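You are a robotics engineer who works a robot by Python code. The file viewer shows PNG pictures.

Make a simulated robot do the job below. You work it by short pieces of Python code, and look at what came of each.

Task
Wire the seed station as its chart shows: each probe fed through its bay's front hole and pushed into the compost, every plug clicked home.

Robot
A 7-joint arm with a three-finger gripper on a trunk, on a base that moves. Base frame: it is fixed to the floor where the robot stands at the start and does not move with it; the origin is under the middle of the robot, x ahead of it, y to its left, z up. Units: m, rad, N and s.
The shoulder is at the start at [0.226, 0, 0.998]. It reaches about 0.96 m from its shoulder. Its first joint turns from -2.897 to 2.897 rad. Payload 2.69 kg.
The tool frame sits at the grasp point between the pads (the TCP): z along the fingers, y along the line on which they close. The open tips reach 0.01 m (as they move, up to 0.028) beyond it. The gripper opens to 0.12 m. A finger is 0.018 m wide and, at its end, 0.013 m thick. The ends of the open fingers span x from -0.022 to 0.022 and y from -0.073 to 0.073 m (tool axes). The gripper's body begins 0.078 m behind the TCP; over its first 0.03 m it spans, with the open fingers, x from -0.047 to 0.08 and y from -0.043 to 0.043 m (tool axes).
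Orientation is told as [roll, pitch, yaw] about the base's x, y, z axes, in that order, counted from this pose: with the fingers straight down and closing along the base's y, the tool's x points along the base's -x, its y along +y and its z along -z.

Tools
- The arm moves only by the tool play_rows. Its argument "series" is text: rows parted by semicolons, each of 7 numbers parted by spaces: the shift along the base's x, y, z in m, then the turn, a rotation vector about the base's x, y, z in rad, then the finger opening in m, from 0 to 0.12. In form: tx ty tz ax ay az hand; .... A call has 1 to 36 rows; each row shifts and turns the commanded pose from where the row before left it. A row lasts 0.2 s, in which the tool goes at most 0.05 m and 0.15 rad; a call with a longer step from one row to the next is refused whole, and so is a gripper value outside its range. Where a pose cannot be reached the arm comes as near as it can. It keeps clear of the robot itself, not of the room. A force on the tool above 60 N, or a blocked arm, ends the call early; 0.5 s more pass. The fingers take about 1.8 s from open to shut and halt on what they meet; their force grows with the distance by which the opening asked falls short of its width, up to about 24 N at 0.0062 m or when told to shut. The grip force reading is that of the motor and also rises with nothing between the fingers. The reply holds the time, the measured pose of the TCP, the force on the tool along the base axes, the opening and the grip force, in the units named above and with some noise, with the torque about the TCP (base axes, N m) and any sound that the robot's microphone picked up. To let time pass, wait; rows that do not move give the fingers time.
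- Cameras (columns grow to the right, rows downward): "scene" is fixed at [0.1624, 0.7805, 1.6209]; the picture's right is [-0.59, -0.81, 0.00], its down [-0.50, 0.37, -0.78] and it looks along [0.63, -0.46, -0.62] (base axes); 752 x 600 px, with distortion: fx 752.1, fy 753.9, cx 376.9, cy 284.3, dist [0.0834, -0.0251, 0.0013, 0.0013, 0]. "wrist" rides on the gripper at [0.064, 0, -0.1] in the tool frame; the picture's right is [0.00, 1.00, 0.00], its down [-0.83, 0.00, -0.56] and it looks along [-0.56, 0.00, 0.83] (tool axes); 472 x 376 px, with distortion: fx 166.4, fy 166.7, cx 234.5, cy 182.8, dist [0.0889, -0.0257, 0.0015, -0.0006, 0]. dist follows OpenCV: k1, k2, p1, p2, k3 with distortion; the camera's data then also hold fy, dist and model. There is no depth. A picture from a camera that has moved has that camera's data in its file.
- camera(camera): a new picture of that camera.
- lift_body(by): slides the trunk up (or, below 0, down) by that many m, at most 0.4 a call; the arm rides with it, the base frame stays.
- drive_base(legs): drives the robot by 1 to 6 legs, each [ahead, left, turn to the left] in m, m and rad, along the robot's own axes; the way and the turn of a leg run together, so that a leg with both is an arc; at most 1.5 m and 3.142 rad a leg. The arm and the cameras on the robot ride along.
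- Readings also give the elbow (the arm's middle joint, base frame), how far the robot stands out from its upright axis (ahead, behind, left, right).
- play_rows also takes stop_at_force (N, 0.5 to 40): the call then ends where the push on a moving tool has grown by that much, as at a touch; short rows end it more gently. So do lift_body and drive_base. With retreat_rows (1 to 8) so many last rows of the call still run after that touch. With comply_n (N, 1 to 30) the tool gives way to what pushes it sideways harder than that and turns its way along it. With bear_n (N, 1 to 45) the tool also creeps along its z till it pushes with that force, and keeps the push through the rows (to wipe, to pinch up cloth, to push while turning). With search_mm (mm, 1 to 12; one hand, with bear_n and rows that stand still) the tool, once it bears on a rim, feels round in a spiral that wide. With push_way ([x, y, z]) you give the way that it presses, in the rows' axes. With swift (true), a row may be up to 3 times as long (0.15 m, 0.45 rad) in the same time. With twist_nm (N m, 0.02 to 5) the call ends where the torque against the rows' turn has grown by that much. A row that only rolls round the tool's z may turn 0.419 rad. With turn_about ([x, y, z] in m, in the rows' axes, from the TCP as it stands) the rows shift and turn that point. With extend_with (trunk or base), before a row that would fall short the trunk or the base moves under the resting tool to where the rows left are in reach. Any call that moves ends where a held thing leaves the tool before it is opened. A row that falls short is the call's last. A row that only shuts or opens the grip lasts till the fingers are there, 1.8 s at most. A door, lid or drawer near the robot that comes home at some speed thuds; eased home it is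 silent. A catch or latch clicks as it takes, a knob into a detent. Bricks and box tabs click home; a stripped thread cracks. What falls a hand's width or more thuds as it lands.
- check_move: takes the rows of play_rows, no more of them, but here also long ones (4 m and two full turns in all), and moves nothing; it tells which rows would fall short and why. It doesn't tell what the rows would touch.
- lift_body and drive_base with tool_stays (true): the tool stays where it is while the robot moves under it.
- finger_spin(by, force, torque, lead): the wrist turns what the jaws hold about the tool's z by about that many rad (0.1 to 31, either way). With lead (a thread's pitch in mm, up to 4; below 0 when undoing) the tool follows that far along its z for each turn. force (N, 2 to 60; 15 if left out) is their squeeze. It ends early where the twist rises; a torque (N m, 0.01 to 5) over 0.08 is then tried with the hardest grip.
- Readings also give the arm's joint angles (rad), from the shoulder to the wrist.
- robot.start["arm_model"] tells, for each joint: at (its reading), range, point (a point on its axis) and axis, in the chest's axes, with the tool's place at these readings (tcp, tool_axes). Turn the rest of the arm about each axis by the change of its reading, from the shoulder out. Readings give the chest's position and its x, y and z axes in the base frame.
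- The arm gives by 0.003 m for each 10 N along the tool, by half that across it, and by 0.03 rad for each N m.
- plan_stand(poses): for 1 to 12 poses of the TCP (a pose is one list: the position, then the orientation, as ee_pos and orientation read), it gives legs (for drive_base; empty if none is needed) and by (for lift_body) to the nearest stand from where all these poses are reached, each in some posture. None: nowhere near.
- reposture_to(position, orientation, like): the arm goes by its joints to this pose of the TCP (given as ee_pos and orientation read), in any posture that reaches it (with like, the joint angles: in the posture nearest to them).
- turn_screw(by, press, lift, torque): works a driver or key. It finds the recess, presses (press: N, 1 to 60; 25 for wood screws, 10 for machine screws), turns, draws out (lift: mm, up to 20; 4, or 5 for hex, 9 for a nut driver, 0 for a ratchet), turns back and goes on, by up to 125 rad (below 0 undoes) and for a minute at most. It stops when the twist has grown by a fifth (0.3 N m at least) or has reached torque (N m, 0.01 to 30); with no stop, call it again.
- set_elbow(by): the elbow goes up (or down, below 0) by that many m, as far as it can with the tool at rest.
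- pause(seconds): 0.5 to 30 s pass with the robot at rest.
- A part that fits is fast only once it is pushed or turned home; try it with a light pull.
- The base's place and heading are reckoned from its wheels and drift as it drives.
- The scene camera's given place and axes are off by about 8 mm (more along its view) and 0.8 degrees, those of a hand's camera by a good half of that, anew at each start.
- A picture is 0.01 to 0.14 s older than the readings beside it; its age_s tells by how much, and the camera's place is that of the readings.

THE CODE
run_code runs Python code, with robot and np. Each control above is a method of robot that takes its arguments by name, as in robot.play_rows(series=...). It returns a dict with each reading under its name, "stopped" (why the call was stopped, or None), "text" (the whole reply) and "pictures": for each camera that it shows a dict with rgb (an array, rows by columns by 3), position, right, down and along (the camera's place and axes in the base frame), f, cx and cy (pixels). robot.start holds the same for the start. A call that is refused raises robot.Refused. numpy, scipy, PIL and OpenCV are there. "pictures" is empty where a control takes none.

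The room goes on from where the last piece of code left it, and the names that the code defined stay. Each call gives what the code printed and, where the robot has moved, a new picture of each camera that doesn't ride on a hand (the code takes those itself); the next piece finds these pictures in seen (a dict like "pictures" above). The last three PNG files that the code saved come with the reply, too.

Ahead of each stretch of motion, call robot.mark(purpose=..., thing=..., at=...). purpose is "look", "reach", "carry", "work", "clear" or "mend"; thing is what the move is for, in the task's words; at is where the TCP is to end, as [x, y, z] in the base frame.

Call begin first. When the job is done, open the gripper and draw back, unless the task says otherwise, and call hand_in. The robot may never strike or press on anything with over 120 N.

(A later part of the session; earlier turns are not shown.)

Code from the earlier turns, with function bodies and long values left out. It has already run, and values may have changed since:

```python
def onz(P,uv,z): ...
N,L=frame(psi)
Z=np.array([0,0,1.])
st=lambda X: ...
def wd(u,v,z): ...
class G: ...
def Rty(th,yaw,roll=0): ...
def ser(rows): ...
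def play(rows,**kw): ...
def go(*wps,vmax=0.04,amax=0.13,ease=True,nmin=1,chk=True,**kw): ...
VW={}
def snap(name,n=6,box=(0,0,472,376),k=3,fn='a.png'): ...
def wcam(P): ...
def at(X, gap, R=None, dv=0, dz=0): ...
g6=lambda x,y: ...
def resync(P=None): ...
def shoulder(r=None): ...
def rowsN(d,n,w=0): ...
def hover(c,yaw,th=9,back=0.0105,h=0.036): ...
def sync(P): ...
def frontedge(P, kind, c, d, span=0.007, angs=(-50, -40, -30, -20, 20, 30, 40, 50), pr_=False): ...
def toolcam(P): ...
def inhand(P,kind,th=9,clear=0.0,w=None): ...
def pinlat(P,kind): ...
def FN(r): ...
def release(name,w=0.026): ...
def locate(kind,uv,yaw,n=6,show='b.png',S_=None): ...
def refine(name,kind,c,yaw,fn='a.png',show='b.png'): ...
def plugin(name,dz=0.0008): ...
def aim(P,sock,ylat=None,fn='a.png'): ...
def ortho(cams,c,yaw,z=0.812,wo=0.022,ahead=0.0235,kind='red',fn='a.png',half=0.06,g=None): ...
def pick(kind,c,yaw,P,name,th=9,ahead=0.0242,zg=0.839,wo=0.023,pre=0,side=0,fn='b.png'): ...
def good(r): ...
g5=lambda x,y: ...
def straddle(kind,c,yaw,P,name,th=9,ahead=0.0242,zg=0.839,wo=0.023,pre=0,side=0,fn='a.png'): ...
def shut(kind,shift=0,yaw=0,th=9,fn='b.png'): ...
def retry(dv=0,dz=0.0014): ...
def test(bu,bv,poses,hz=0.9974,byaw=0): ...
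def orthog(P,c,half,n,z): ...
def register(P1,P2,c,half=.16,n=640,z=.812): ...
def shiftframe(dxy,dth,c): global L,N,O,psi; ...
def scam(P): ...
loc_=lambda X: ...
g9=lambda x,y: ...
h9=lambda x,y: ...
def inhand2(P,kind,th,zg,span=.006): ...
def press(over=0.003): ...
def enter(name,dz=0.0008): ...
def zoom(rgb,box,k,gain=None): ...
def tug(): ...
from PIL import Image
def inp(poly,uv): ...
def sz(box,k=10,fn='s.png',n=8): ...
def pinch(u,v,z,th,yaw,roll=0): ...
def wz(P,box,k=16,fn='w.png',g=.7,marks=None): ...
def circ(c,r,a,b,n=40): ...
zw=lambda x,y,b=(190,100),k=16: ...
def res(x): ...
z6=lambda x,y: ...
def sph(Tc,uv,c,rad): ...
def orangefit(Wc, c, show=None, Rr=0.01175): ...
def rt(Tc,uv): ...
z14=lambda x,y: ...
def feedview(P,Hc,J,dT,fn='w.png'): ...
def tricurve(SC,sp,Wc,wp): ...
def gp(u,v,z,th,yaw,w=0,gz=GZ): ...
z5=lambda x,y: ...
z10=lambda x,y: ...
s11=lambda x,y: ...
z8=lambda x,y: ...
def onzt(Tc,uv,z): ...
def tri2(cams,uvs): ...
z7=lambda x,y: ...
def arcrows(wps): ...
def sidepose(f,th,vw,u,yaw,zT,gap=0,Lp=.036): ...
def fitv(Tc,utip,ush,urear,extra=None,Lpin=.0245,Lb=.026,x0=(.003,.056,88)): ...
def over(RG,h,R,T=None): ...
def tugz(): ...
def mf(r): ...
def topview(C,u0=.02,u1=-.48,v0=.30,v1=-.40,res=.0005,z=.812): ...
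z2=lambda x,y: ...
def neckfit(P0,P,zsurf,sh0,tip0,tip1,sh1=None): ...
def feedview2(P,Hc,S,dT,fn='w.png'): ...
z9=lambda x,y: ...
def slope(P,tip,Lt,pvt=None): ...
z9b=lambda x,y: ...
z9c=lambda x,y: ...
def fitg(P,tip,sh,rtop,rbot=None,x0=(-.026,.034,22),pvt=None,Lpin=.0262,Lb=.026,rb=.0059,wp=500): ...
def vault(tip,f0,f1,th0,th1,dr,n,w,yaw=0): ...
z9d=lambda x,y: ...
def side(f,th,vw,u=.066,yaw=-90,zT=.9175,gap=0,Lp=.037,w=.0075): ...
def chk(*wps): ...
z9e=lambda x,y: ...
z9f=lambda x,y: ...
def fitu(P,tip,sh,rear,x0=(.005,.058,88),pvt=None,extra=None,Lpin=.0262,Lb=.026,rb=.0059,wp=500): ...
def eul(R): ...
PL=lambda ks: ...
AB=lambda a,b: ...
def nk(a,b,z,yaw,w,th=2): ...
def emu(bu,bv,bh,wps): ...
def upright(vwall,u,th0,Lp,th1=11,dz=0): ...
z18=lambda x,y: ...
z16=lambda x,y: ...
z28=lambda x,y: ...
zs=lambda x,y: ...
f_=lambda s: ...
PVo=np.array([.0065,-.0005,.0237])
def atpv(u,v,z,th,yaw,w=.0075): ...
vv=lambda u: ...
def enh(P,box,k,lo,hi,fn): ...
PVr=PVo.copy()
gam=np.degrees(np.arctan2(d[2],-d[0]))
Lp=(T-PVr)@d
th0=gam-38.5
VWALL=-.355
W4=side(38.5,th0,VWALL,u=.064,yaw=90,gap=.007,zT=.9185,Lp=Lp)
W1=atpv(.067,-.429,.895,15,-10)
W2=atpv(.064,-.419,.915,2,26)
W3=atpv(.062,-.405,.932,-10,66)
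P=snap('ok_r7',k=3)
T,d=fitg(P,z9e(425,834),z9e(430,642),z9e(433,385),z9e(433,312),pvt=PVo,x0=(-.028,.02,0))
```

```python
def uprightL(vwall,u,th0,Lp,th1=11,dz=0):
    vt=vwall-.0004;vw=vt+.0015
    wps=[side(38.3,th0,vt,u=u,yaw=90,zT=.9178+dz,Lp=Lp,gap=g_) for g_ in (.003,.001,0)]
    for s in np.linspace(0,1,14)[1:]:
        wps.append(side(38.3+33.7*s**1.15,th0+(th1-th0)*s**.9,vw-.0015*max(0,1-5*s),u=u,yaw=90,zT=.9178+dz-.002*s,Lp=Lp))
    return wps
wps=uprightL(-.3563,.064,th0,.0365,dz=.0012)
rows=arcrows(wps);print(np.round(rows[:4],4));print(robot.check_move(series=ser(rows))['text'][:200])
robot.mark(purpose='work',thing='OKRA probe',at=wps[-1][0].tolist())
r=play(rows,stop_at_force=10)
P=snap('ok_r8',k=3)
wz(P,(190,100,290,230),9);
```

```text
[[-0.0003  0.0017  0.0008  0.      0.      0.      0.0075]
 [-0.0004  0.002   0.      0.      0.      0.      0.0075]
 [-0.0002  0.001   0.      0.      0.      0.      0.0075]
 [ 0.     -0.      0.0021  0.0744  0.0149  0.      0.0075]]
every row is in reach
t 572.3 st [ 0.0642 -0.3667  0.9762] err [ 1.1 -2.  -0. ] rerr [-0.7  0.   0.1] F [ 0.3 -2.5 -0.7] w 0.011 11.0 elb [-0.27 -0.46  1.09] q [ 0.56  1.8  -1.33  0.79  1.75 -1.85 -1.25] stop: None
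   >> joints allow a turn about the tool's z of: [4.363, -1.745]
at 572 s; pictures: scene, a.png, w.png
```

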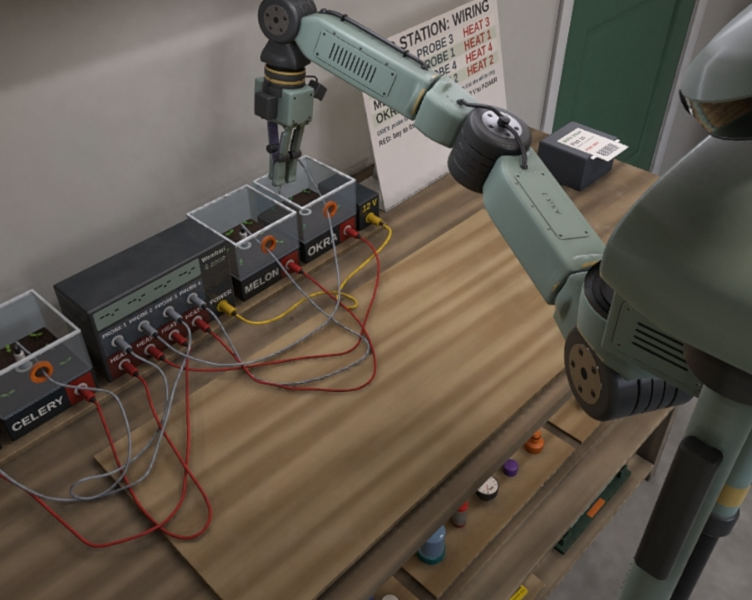

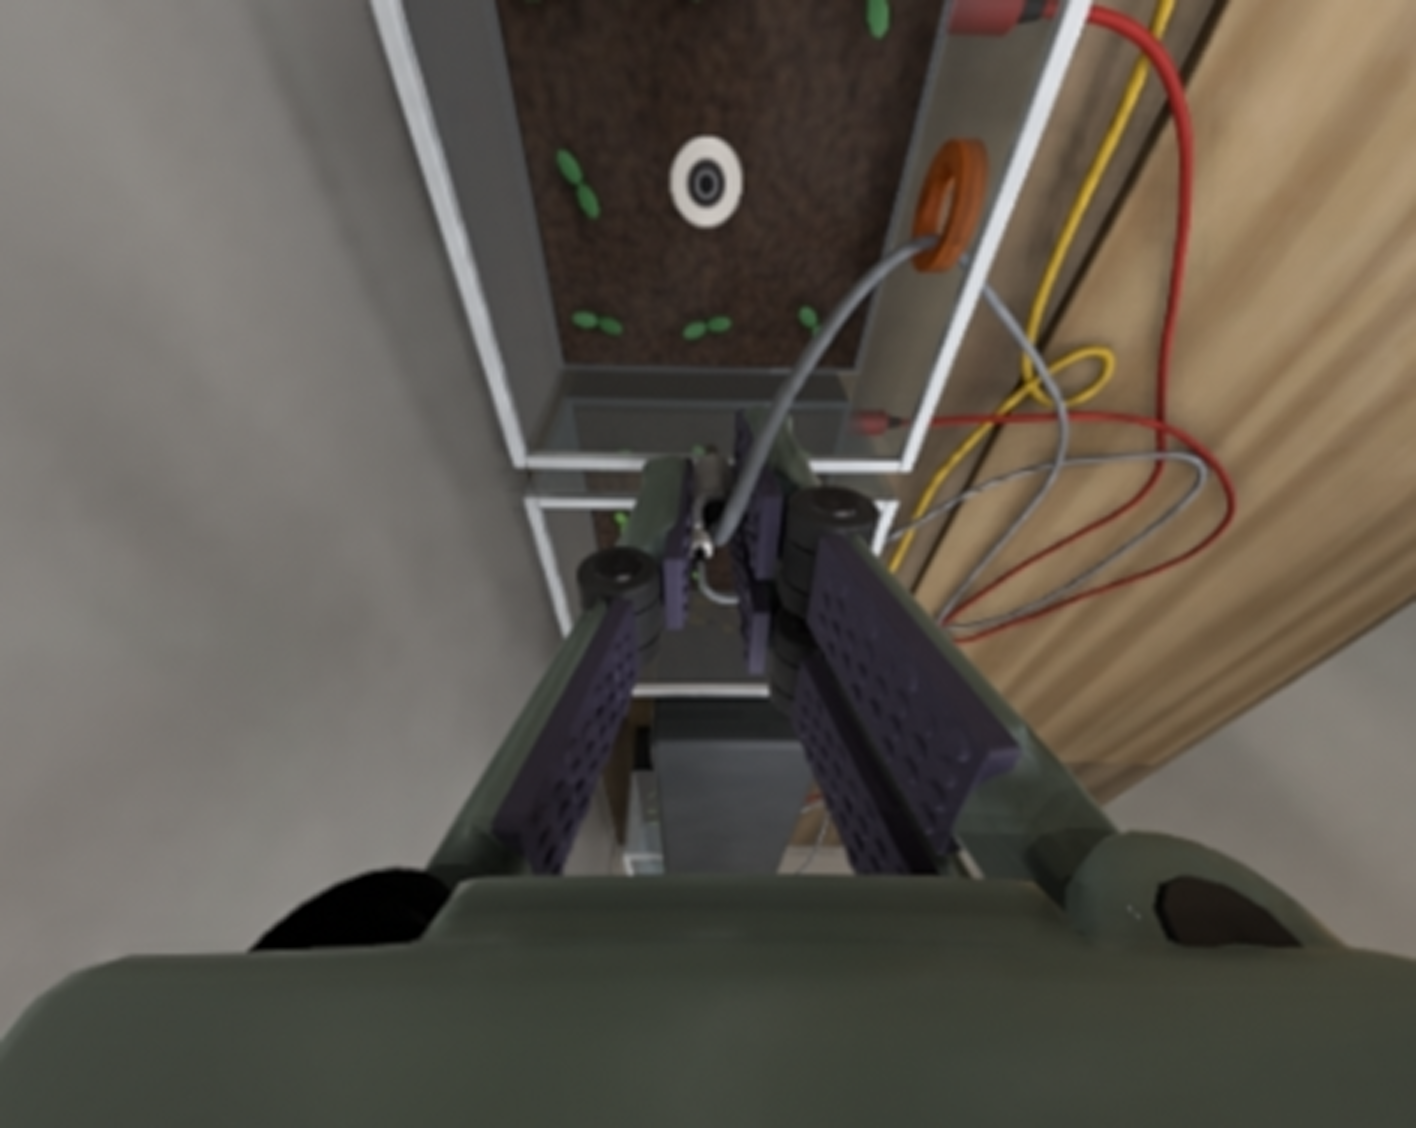

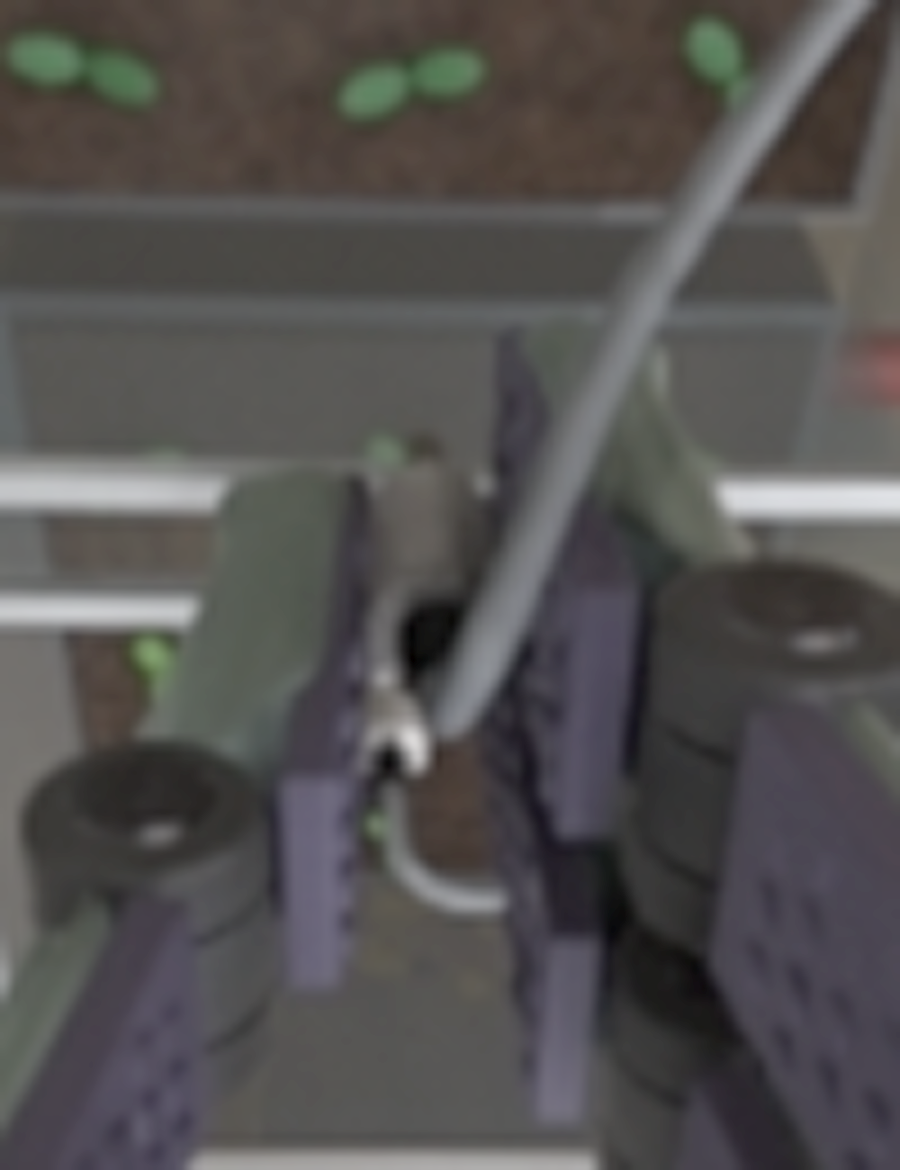

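```python
wz(P,(215,125,265,195),16,fn='w.png')
wz(P,(215,40,255,80),20,fn='s.png');
```

```text
at 572 s; pictures: w.png, s.png
```

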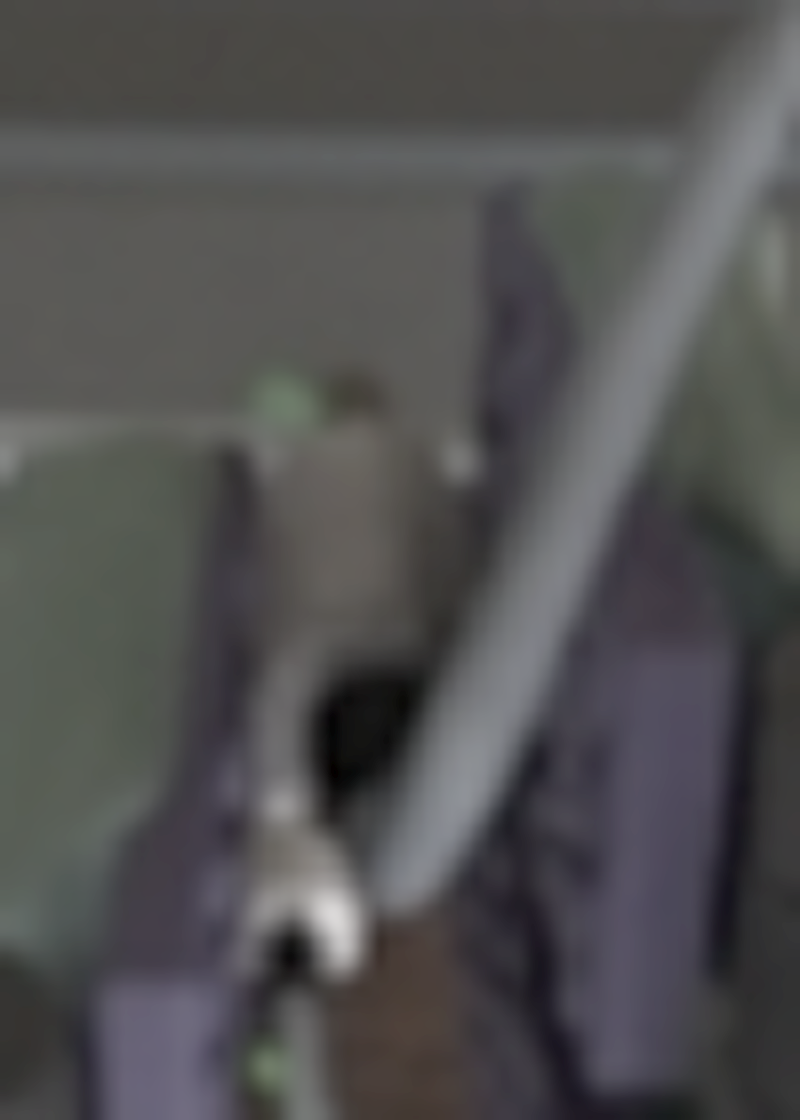

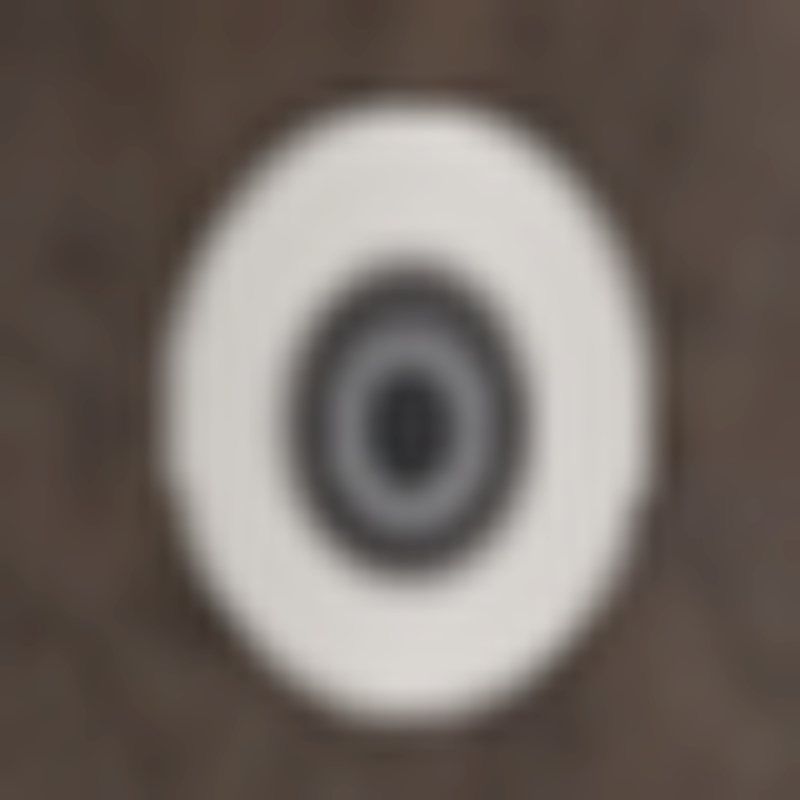

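```python
ex=lambda X:[800*(st(X)[1]+.3568)]
Ta,da=fitu(P,z16(352,362),z16(352,412),z16(360,628),extra=ex)
Tb,db=fitu(P,z16(352,362),z16(352,412),z16(360,628),pvt=PVo,extra=ex)
Tc_,dc=fitu(P,z16(352,362),z16(352,412),z16(360,628),pvt=PVo)
print('ring',st(onz(wcam(P),zw(408,426,(215,40),20),.8618)))
print('rim',st(onz(wcam(P),z9e(100,478),.9265)))
print(G.T)
```

```text
T [-0.  -0.1 60.7] gamma 87.7 L from pivot 37.2 off 5.0 res [-0.17  0.35 -0.16 -0.03] tip [ 0.0644 -0.3568  0.9161]
T [ 0.6 -0.2 58.1] gamma 86.7 L from pivot 34.7 off 3.9 res [ 0.19  0.26 -0.58  1.95 -0.89] tip [ 0.0645 -0.3579  0.9185]
T [ 4.8 -0.5 47.8] gamma 86.1 L from pivot 24.2 off 0.0 res [ 0.02 -0.04  0.02  0.01] tip [ 0.0648 -0.3639  0.9279]
ring [ 0.0665 -0.4161  0.8618]
rim [ 0.0985 -0.3567  0.9265]
[ 0.0035 -0.0002  0.0558]
at 572 s; pictures: none, as the robot has not moved
```

```python
G.T=np.array([.0002,-.0001,.060]);RG=np.array([.0663,-.416,.8618])
p_,R_,_=over(RG,.014,Rty(-2.5,90))
robot.mark(purpose='carry',thing='OKRA probe',at=p_.tolist())
mid=G.p+(p_-G.p)*np.array([.5,.5,.3])
r=go((mid,Rty(3,90),.004),(p_,R_,.004),vmax=.018,stop_at_force=8)
P=snap('ok_r9',k=3)
wz(P,(215,115,265,185),16,fn='w.png');
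```

```text
t 575.5 st [ 0.0676 -0.4186  0.9348] err [ 1.2 -0.5 -0.9] rerr [-0.2 -0.1  0.2] F [0.6 0.8 0.6] w 0.011 17.8 elb [-0.28 -0.47  1.09] q [ 0.59  1.8  -1.46  0.87  1.63 -1.81 -1.29] stop: None
   >> joints allow a turn about the tool's z of: [4.189, -1.571]
at 576 s; pictures: scene, a.png, w.png
```

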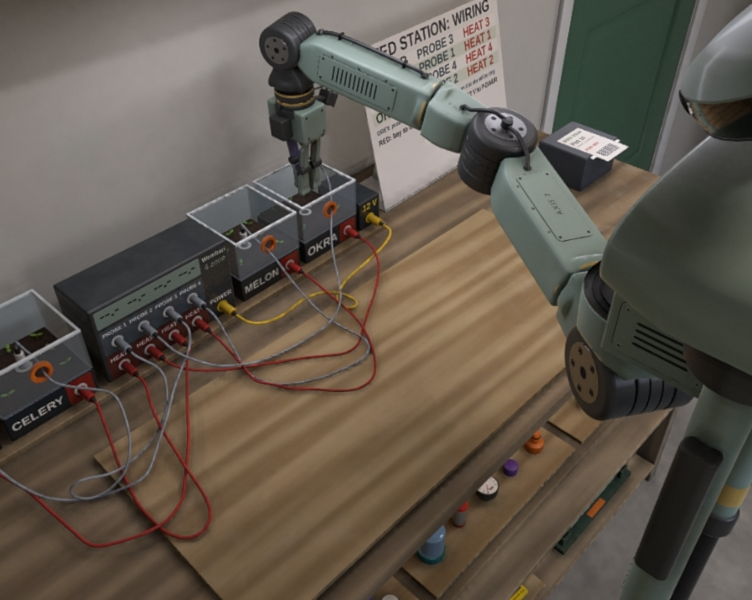

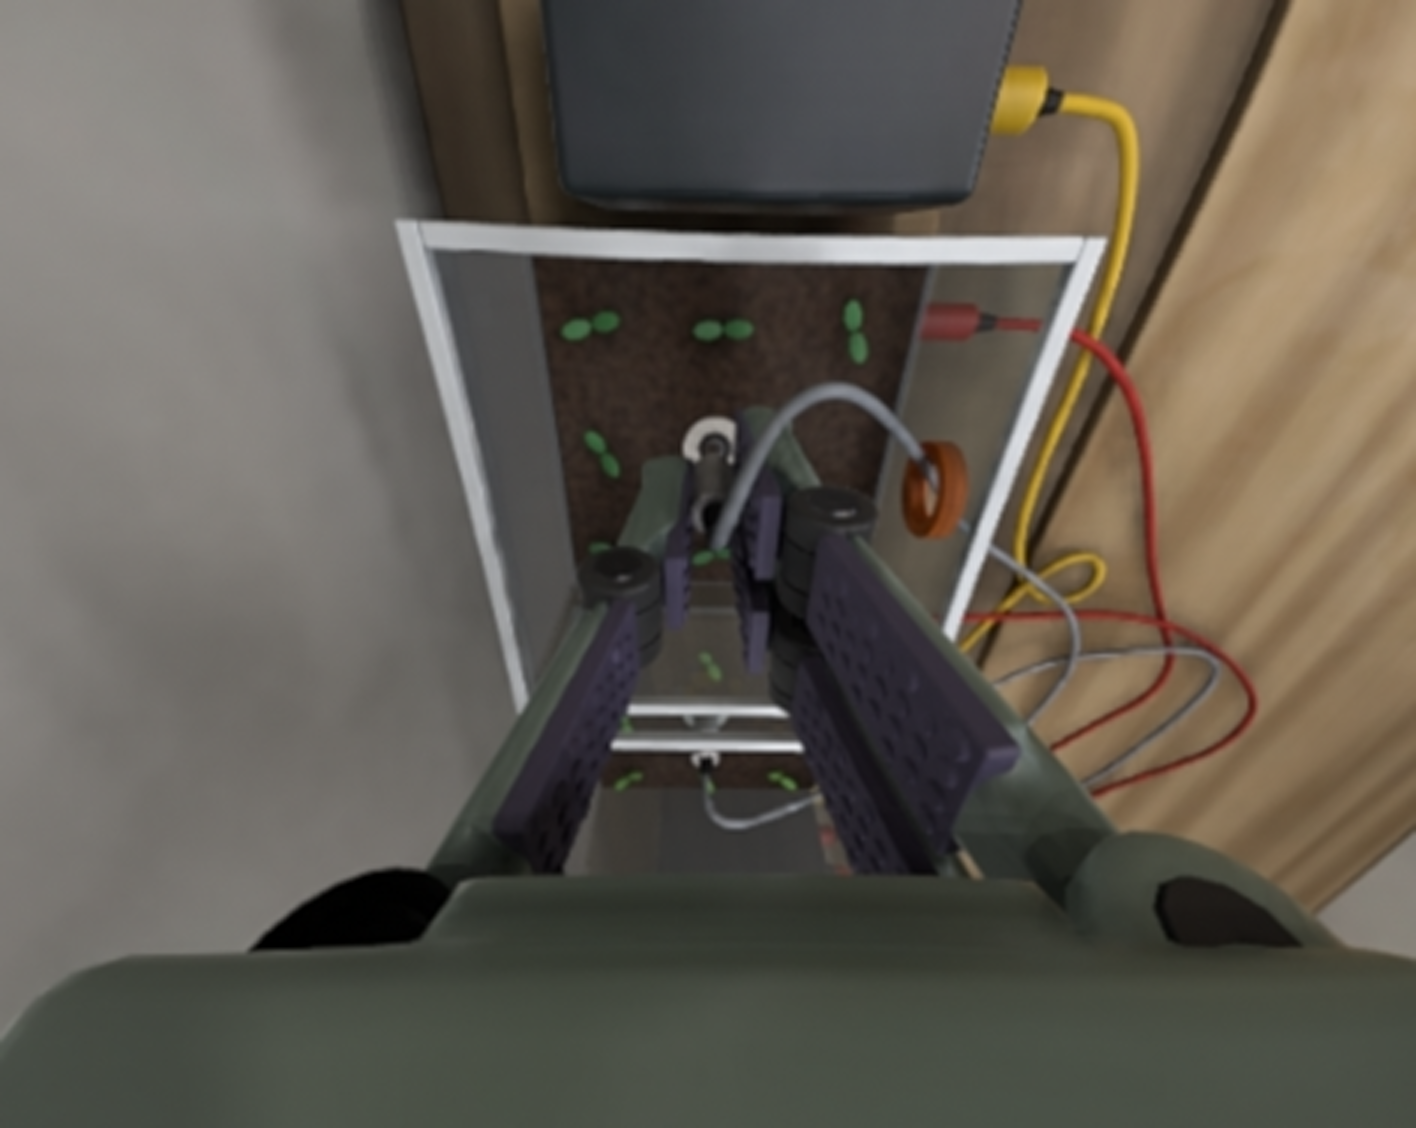

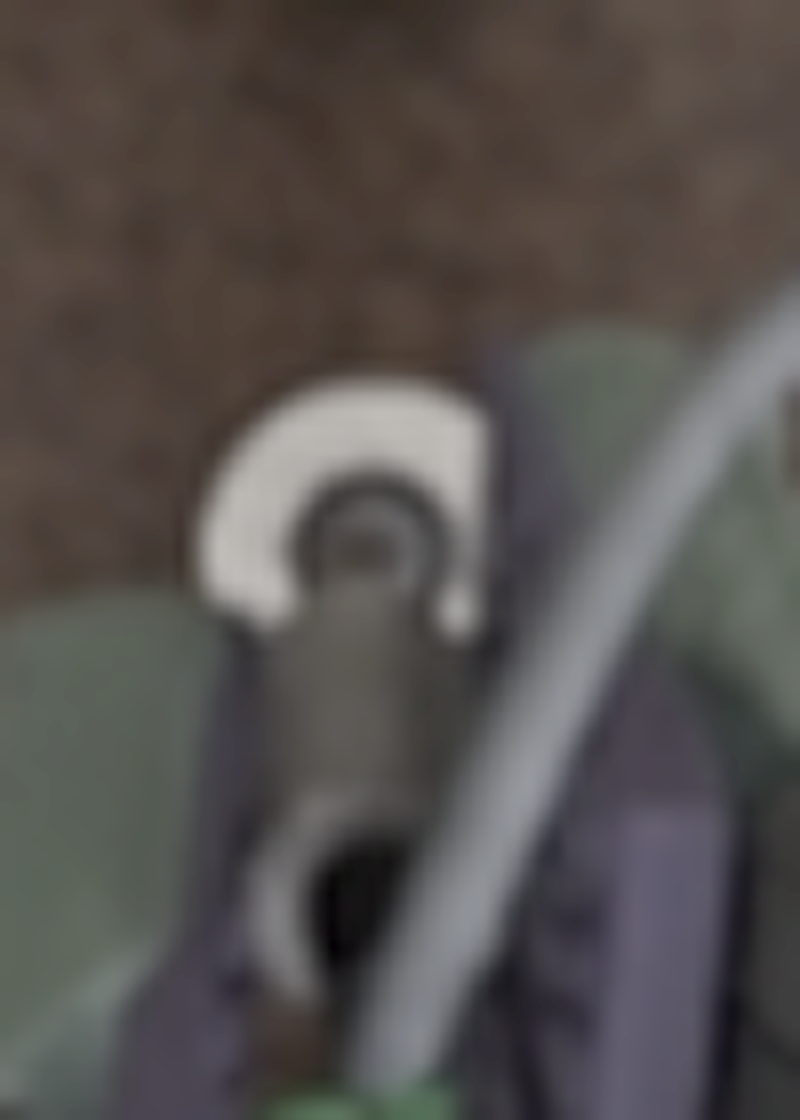

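```python
zq=lambda x,y:zw(x,y,(215,115),16)
C=wcam(P);a=onz(C,zq(372,550),.8618);b=onz(C,zq(354,532),.8618);cor=a-b;print(st(a),st(b))
rd=G.R@(G.T-G.mp);rd/=np.linalg.norm(rd)
# keep the commanded pose's own offset; shift by the seen error
d1=cor+rd*(.012/-rd[2]);d2=rd*(.001/-rd[2])-.002*Z
robot.mark(purpose='work',thing='OKRA probe',at=(G.p+d1+d2-.024*Z).tolist())
rows=[np.r_[cor*.7+(d1-cor)*.3,0,0,0,0],np.r_[cor*.3+(d1-cor)*.4,0,0,0,0],np.r_[(d1-cor)*.3,0,0,0,0],np.r_[d2,0,0,0,0],[0,0,-.002,0,0,0,0],[0,0,-.002,0,0,0,0]]
r=play(rows,stop_at_force=5)
P=snap('ok_r10',k=3,fn=None)
wz(P,(215,115,265,185),16,fn='w.png');
```

```text
[ 0.0661 -0.4159  0.8618] [ 0.0673 -0.4172  0.8618]
t 577.2 st [ 0.0668 -0.4117  0.9158] err [ 1.7  0.9 -0.9] rerr [-0.1 -0.1  0.4] F [ 0.2 -0.  -0.4] w 0.011 18.1 elb [-0.28 -0.48  1.07] q [ 0.61  1.77 -1.46  0.92  1.62 -1.79 -1.25] stop: None
   >> joints allow a turn about the tool's z of: [4.189, -1.745]
at 577 s; pictures: scene, w.png
```

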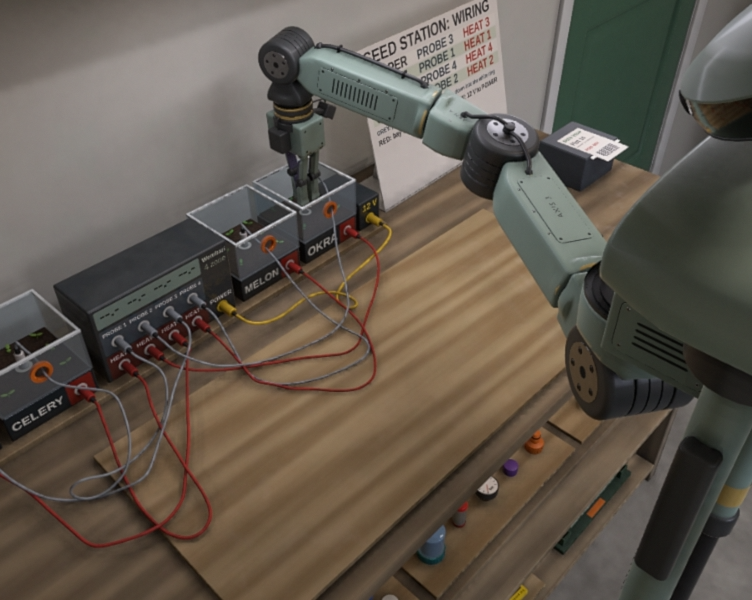

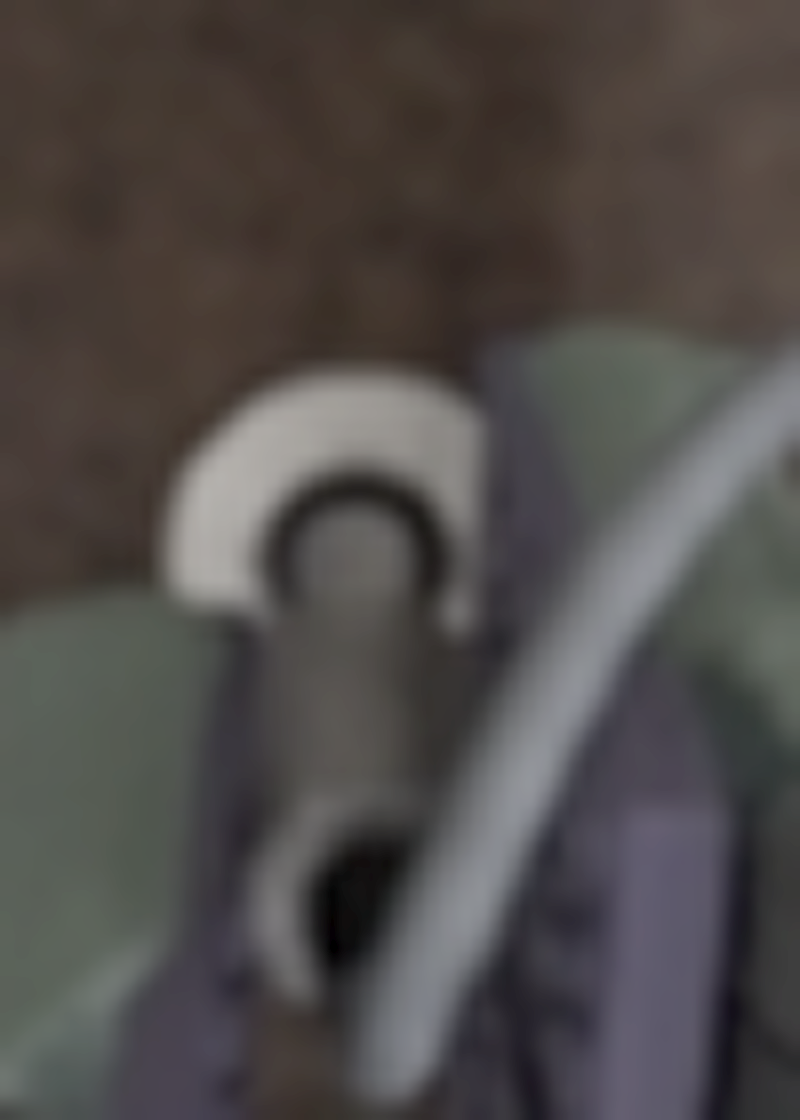

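```python
rows=[[0,0,-.003,0,0,0,0]]*4+[[0,0,-.0015,0,0,0,0]]*8
r=play(rows,stop_at_force=11)
P=snap('ok_r11',k=3)
wz(P,(215,115,265,185),16,fn='w.png');
```

```text
t 580.0 st [ 0.0658 -0.4098  0.8946] err [0.4 2.6 1.9] rerr [-0.2 -0.3  0.6] F [-0.8  3.8  7.5] w 0.011 17.2 elb [-0.28 -0.49  1.06] q [ 0.62  1.73 -1.46  0.96  1.59 -1.77 -1.24] stop: None
   >> joints allow a turn about the tool's z of: [4.189, -1.745]
at 580 s; pictures: scene, a.png, w.png
```

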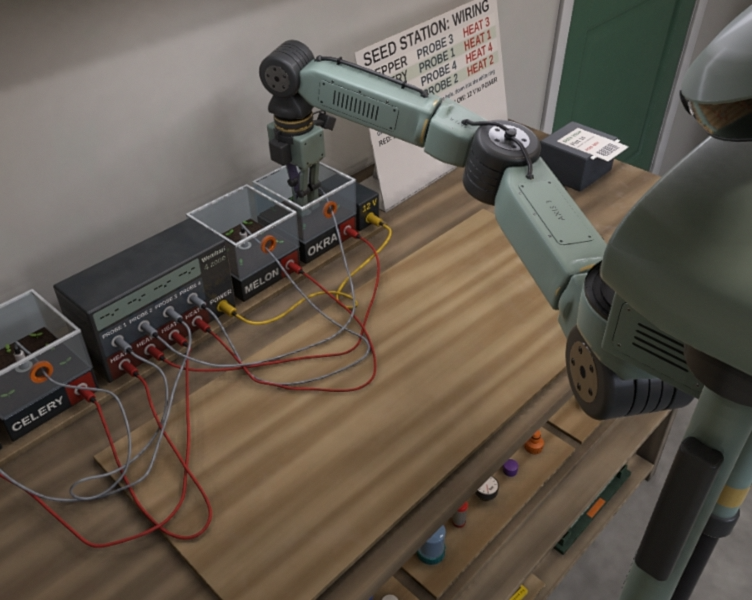

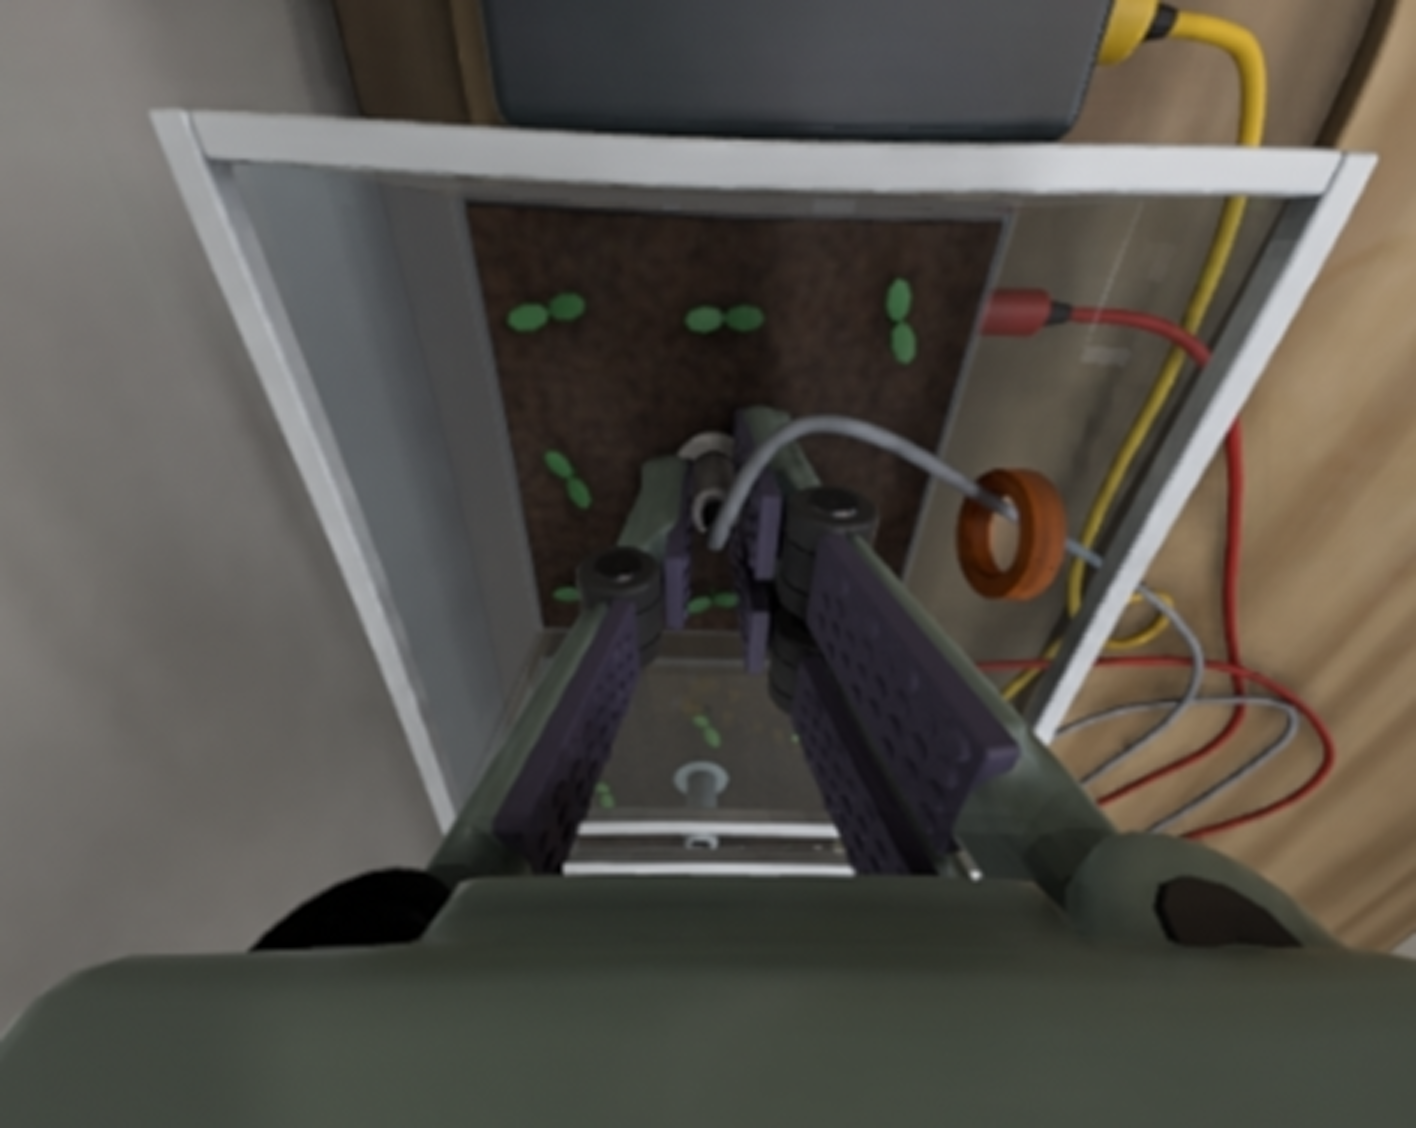

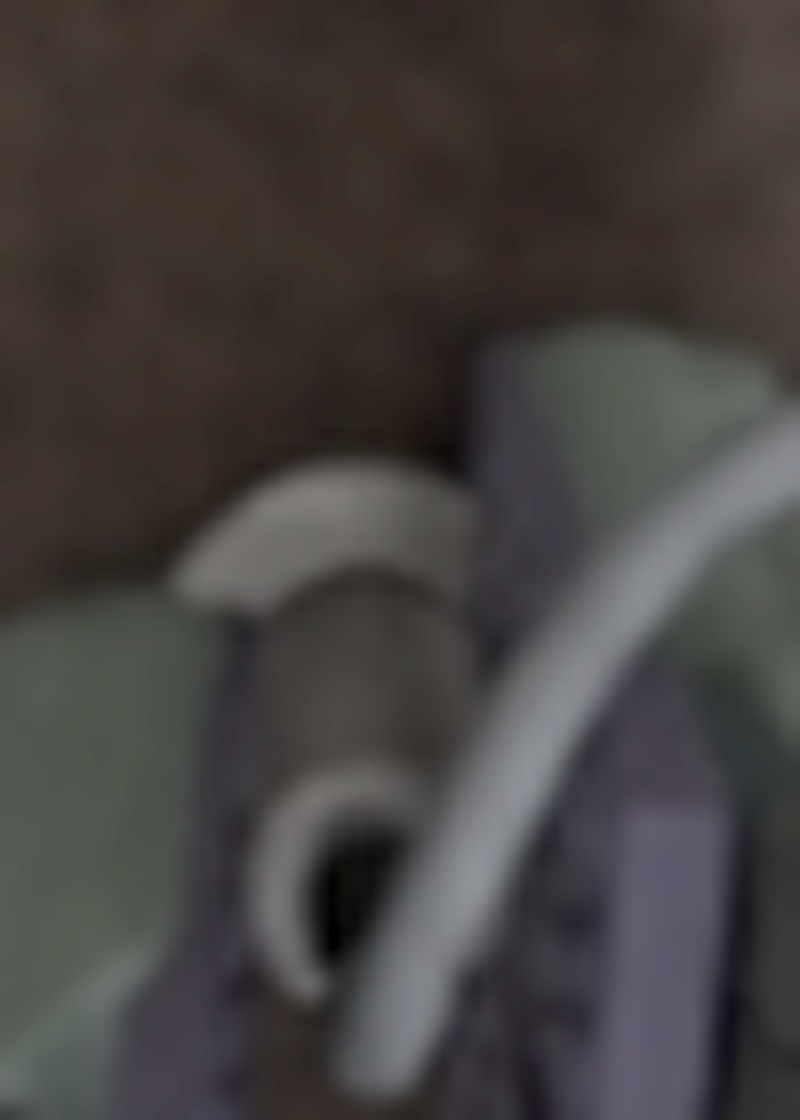

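```python
rows=[np.r_[.0012*L,0,0,0,0],np.r_[.001*L-.0007*Z,0,0,0,0]]+[[0,0,-.001,0,0,0,0]]*4
r=play(rows,stop_at_force=8)
P=snap('ok_r12',k=3,fn=None)
wz(P,(215,115,265,185),16,fn='w.png');
```

```text
t 581.5 st [ 0.0664 -0.4111  0.8914] err [ 1.6 -0.8  3.4] rerr [-0.4 -0.3  0.5] F [ 1.1 -0.   5.9] w 0.011 17.6 elb [-0.28 -0.49  1.06] q [ 0.62  1.74 -1.48  0.96  1.61 -1.75 -1.23] stop: None
   >> joints allow a turn about the tool's z of: [4.189, -1.745]
   >> heard: snap
at 582 s; pictures: scene, w.png
```

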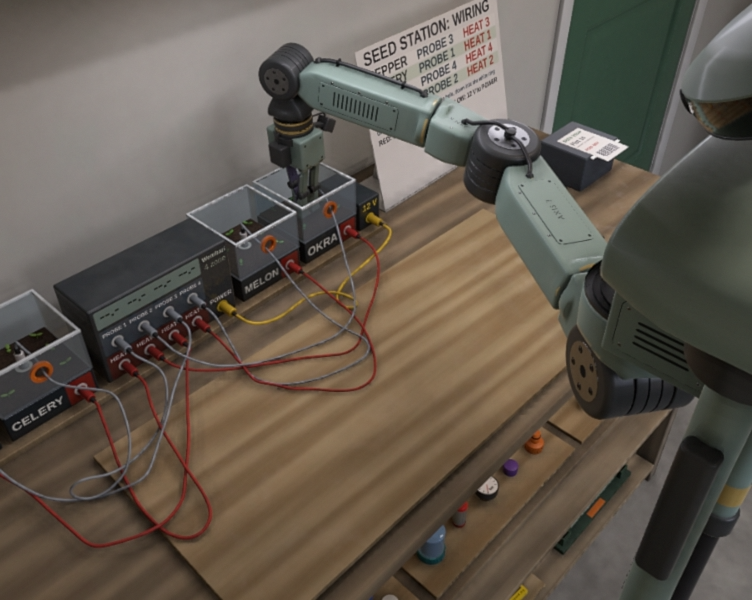

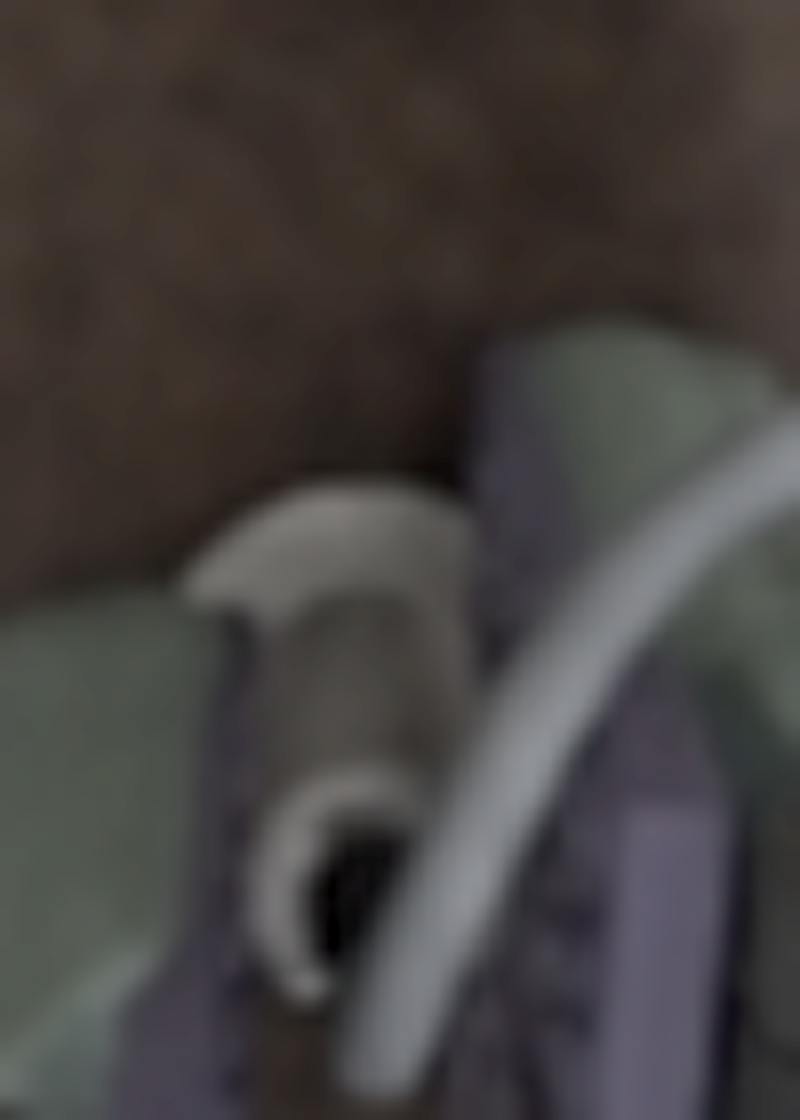

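```python
p1=G.p+.003*Z;p2=p1+.006*L+.012*Z;p3=p1+.016*L+.045*Z;p4=wd(.06,-.388,.99)
robot.mark(purpose='clear',thing='OKRA probe',at=p4.tolist())
play([[0,0,.003,0,0,0,.026]])
r=go((p2,G.R,.026),(p3,G.R,.026),(p4,G.R,.03),vmax=.02,stop_at_force=4)
P=snap('ok_r13',k=3)
```

```text
t 582.3 st [ 0.0663 -0.4109  0.8909] err [ 1.5 -0.6 -0.1] rerr [-0.2  0.3  0.5] F [ 2.  -0.7  1.7] w 0.0261 0.1 elb [-0.28 -0.49  1.06] q [ 0.62  1.74 -1.48  0.96  1.61 -1.76 -1.24] stop: None
   >> joints allow a turn about the tool's z of: [4.189, -1.745]
t 587.0 st [ 0.0603 -0.3882  0.9897] err [ 0.3 -0.1 -0.3] rerr [-0.4 -0.3  0.6] F [0.  0.1 0.2] w 0.0293 0.2 elb [-0.28 -0.45  1.11] q [ 0.54  1.87 -1.43  0.83  1.66 -1.89 -1.26] stop: None
   >> joints allow a turn about the tool's z of: [4.189, -1.745]
at 587 s; pictures: scene, a.png
```

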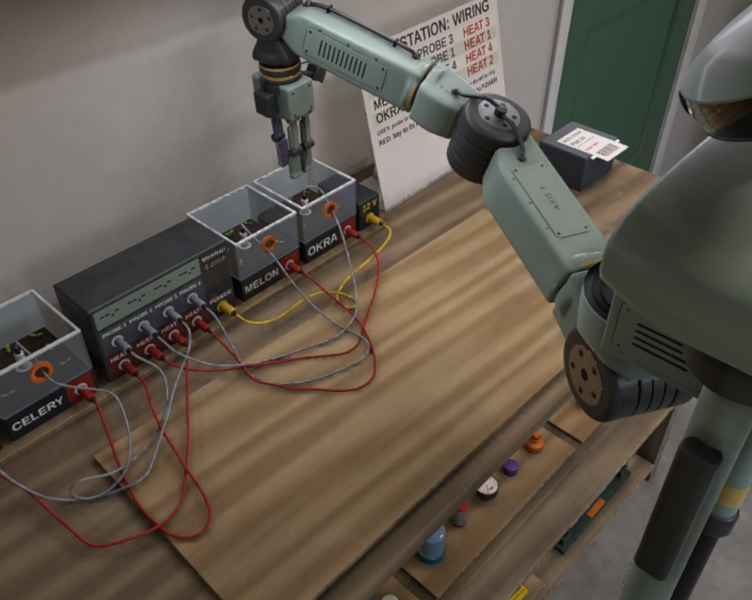

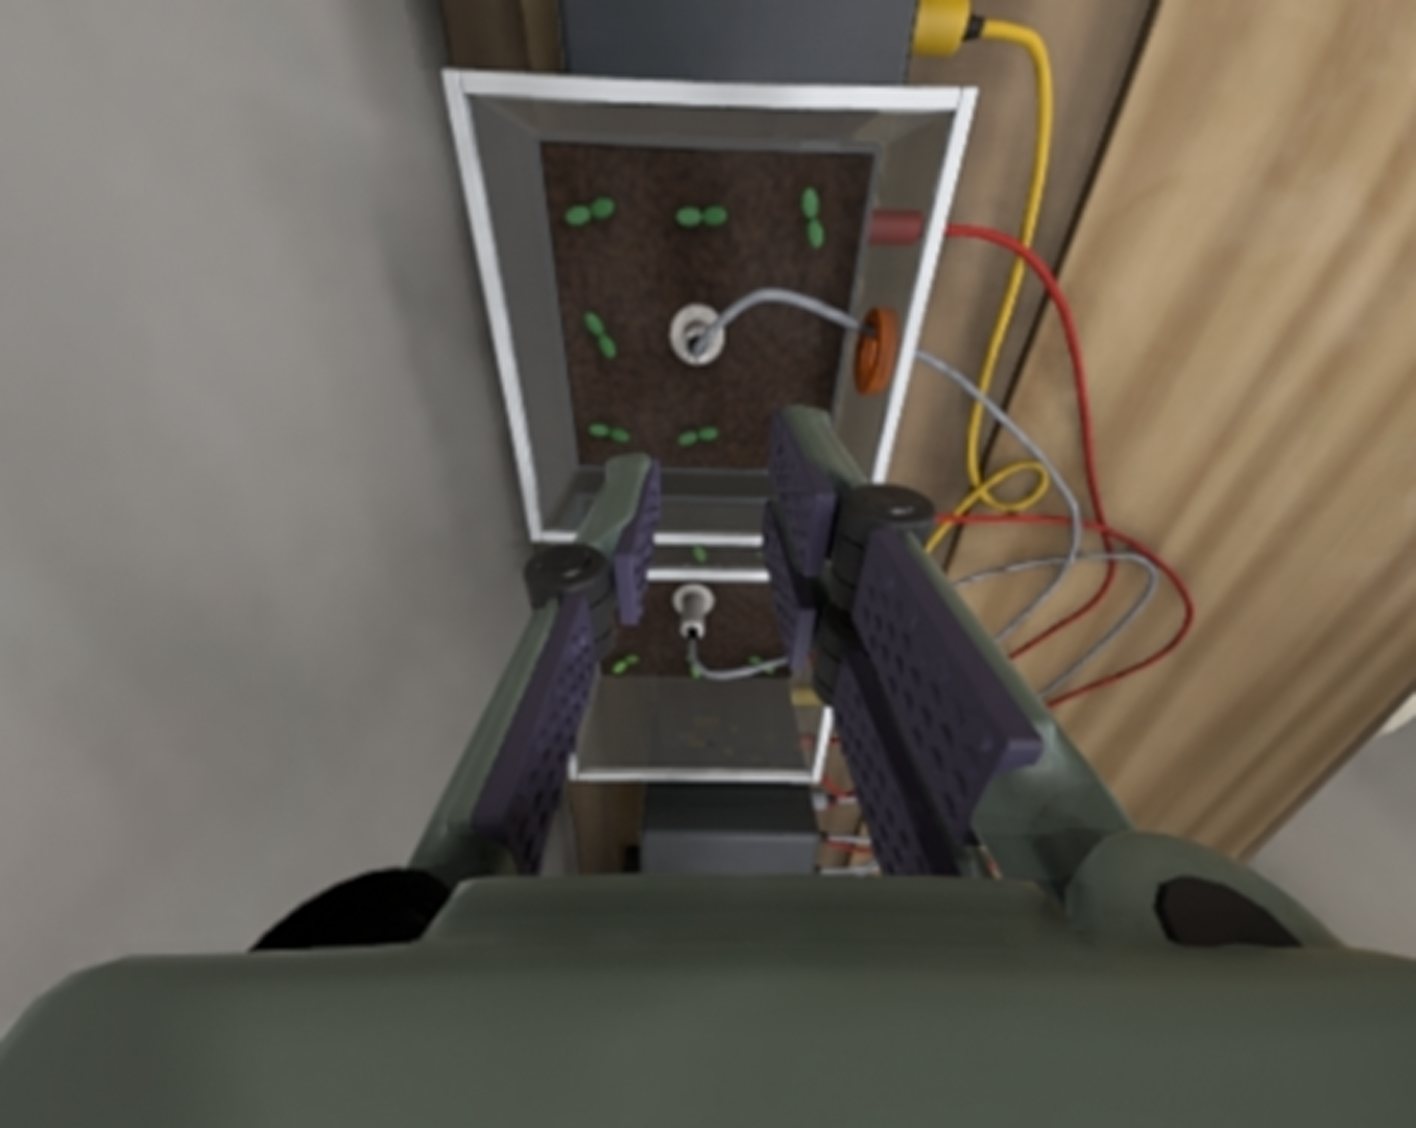

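```python
S=sz((180,150,400,330),6,'s.png',n=16)
sz((90,270,250,390),8,'w.png',n=16)
sz((0,280,140,440),8,'a.png',n=16);
```

```text
at 587 s; pictures: s.png, w.png, a.png
```

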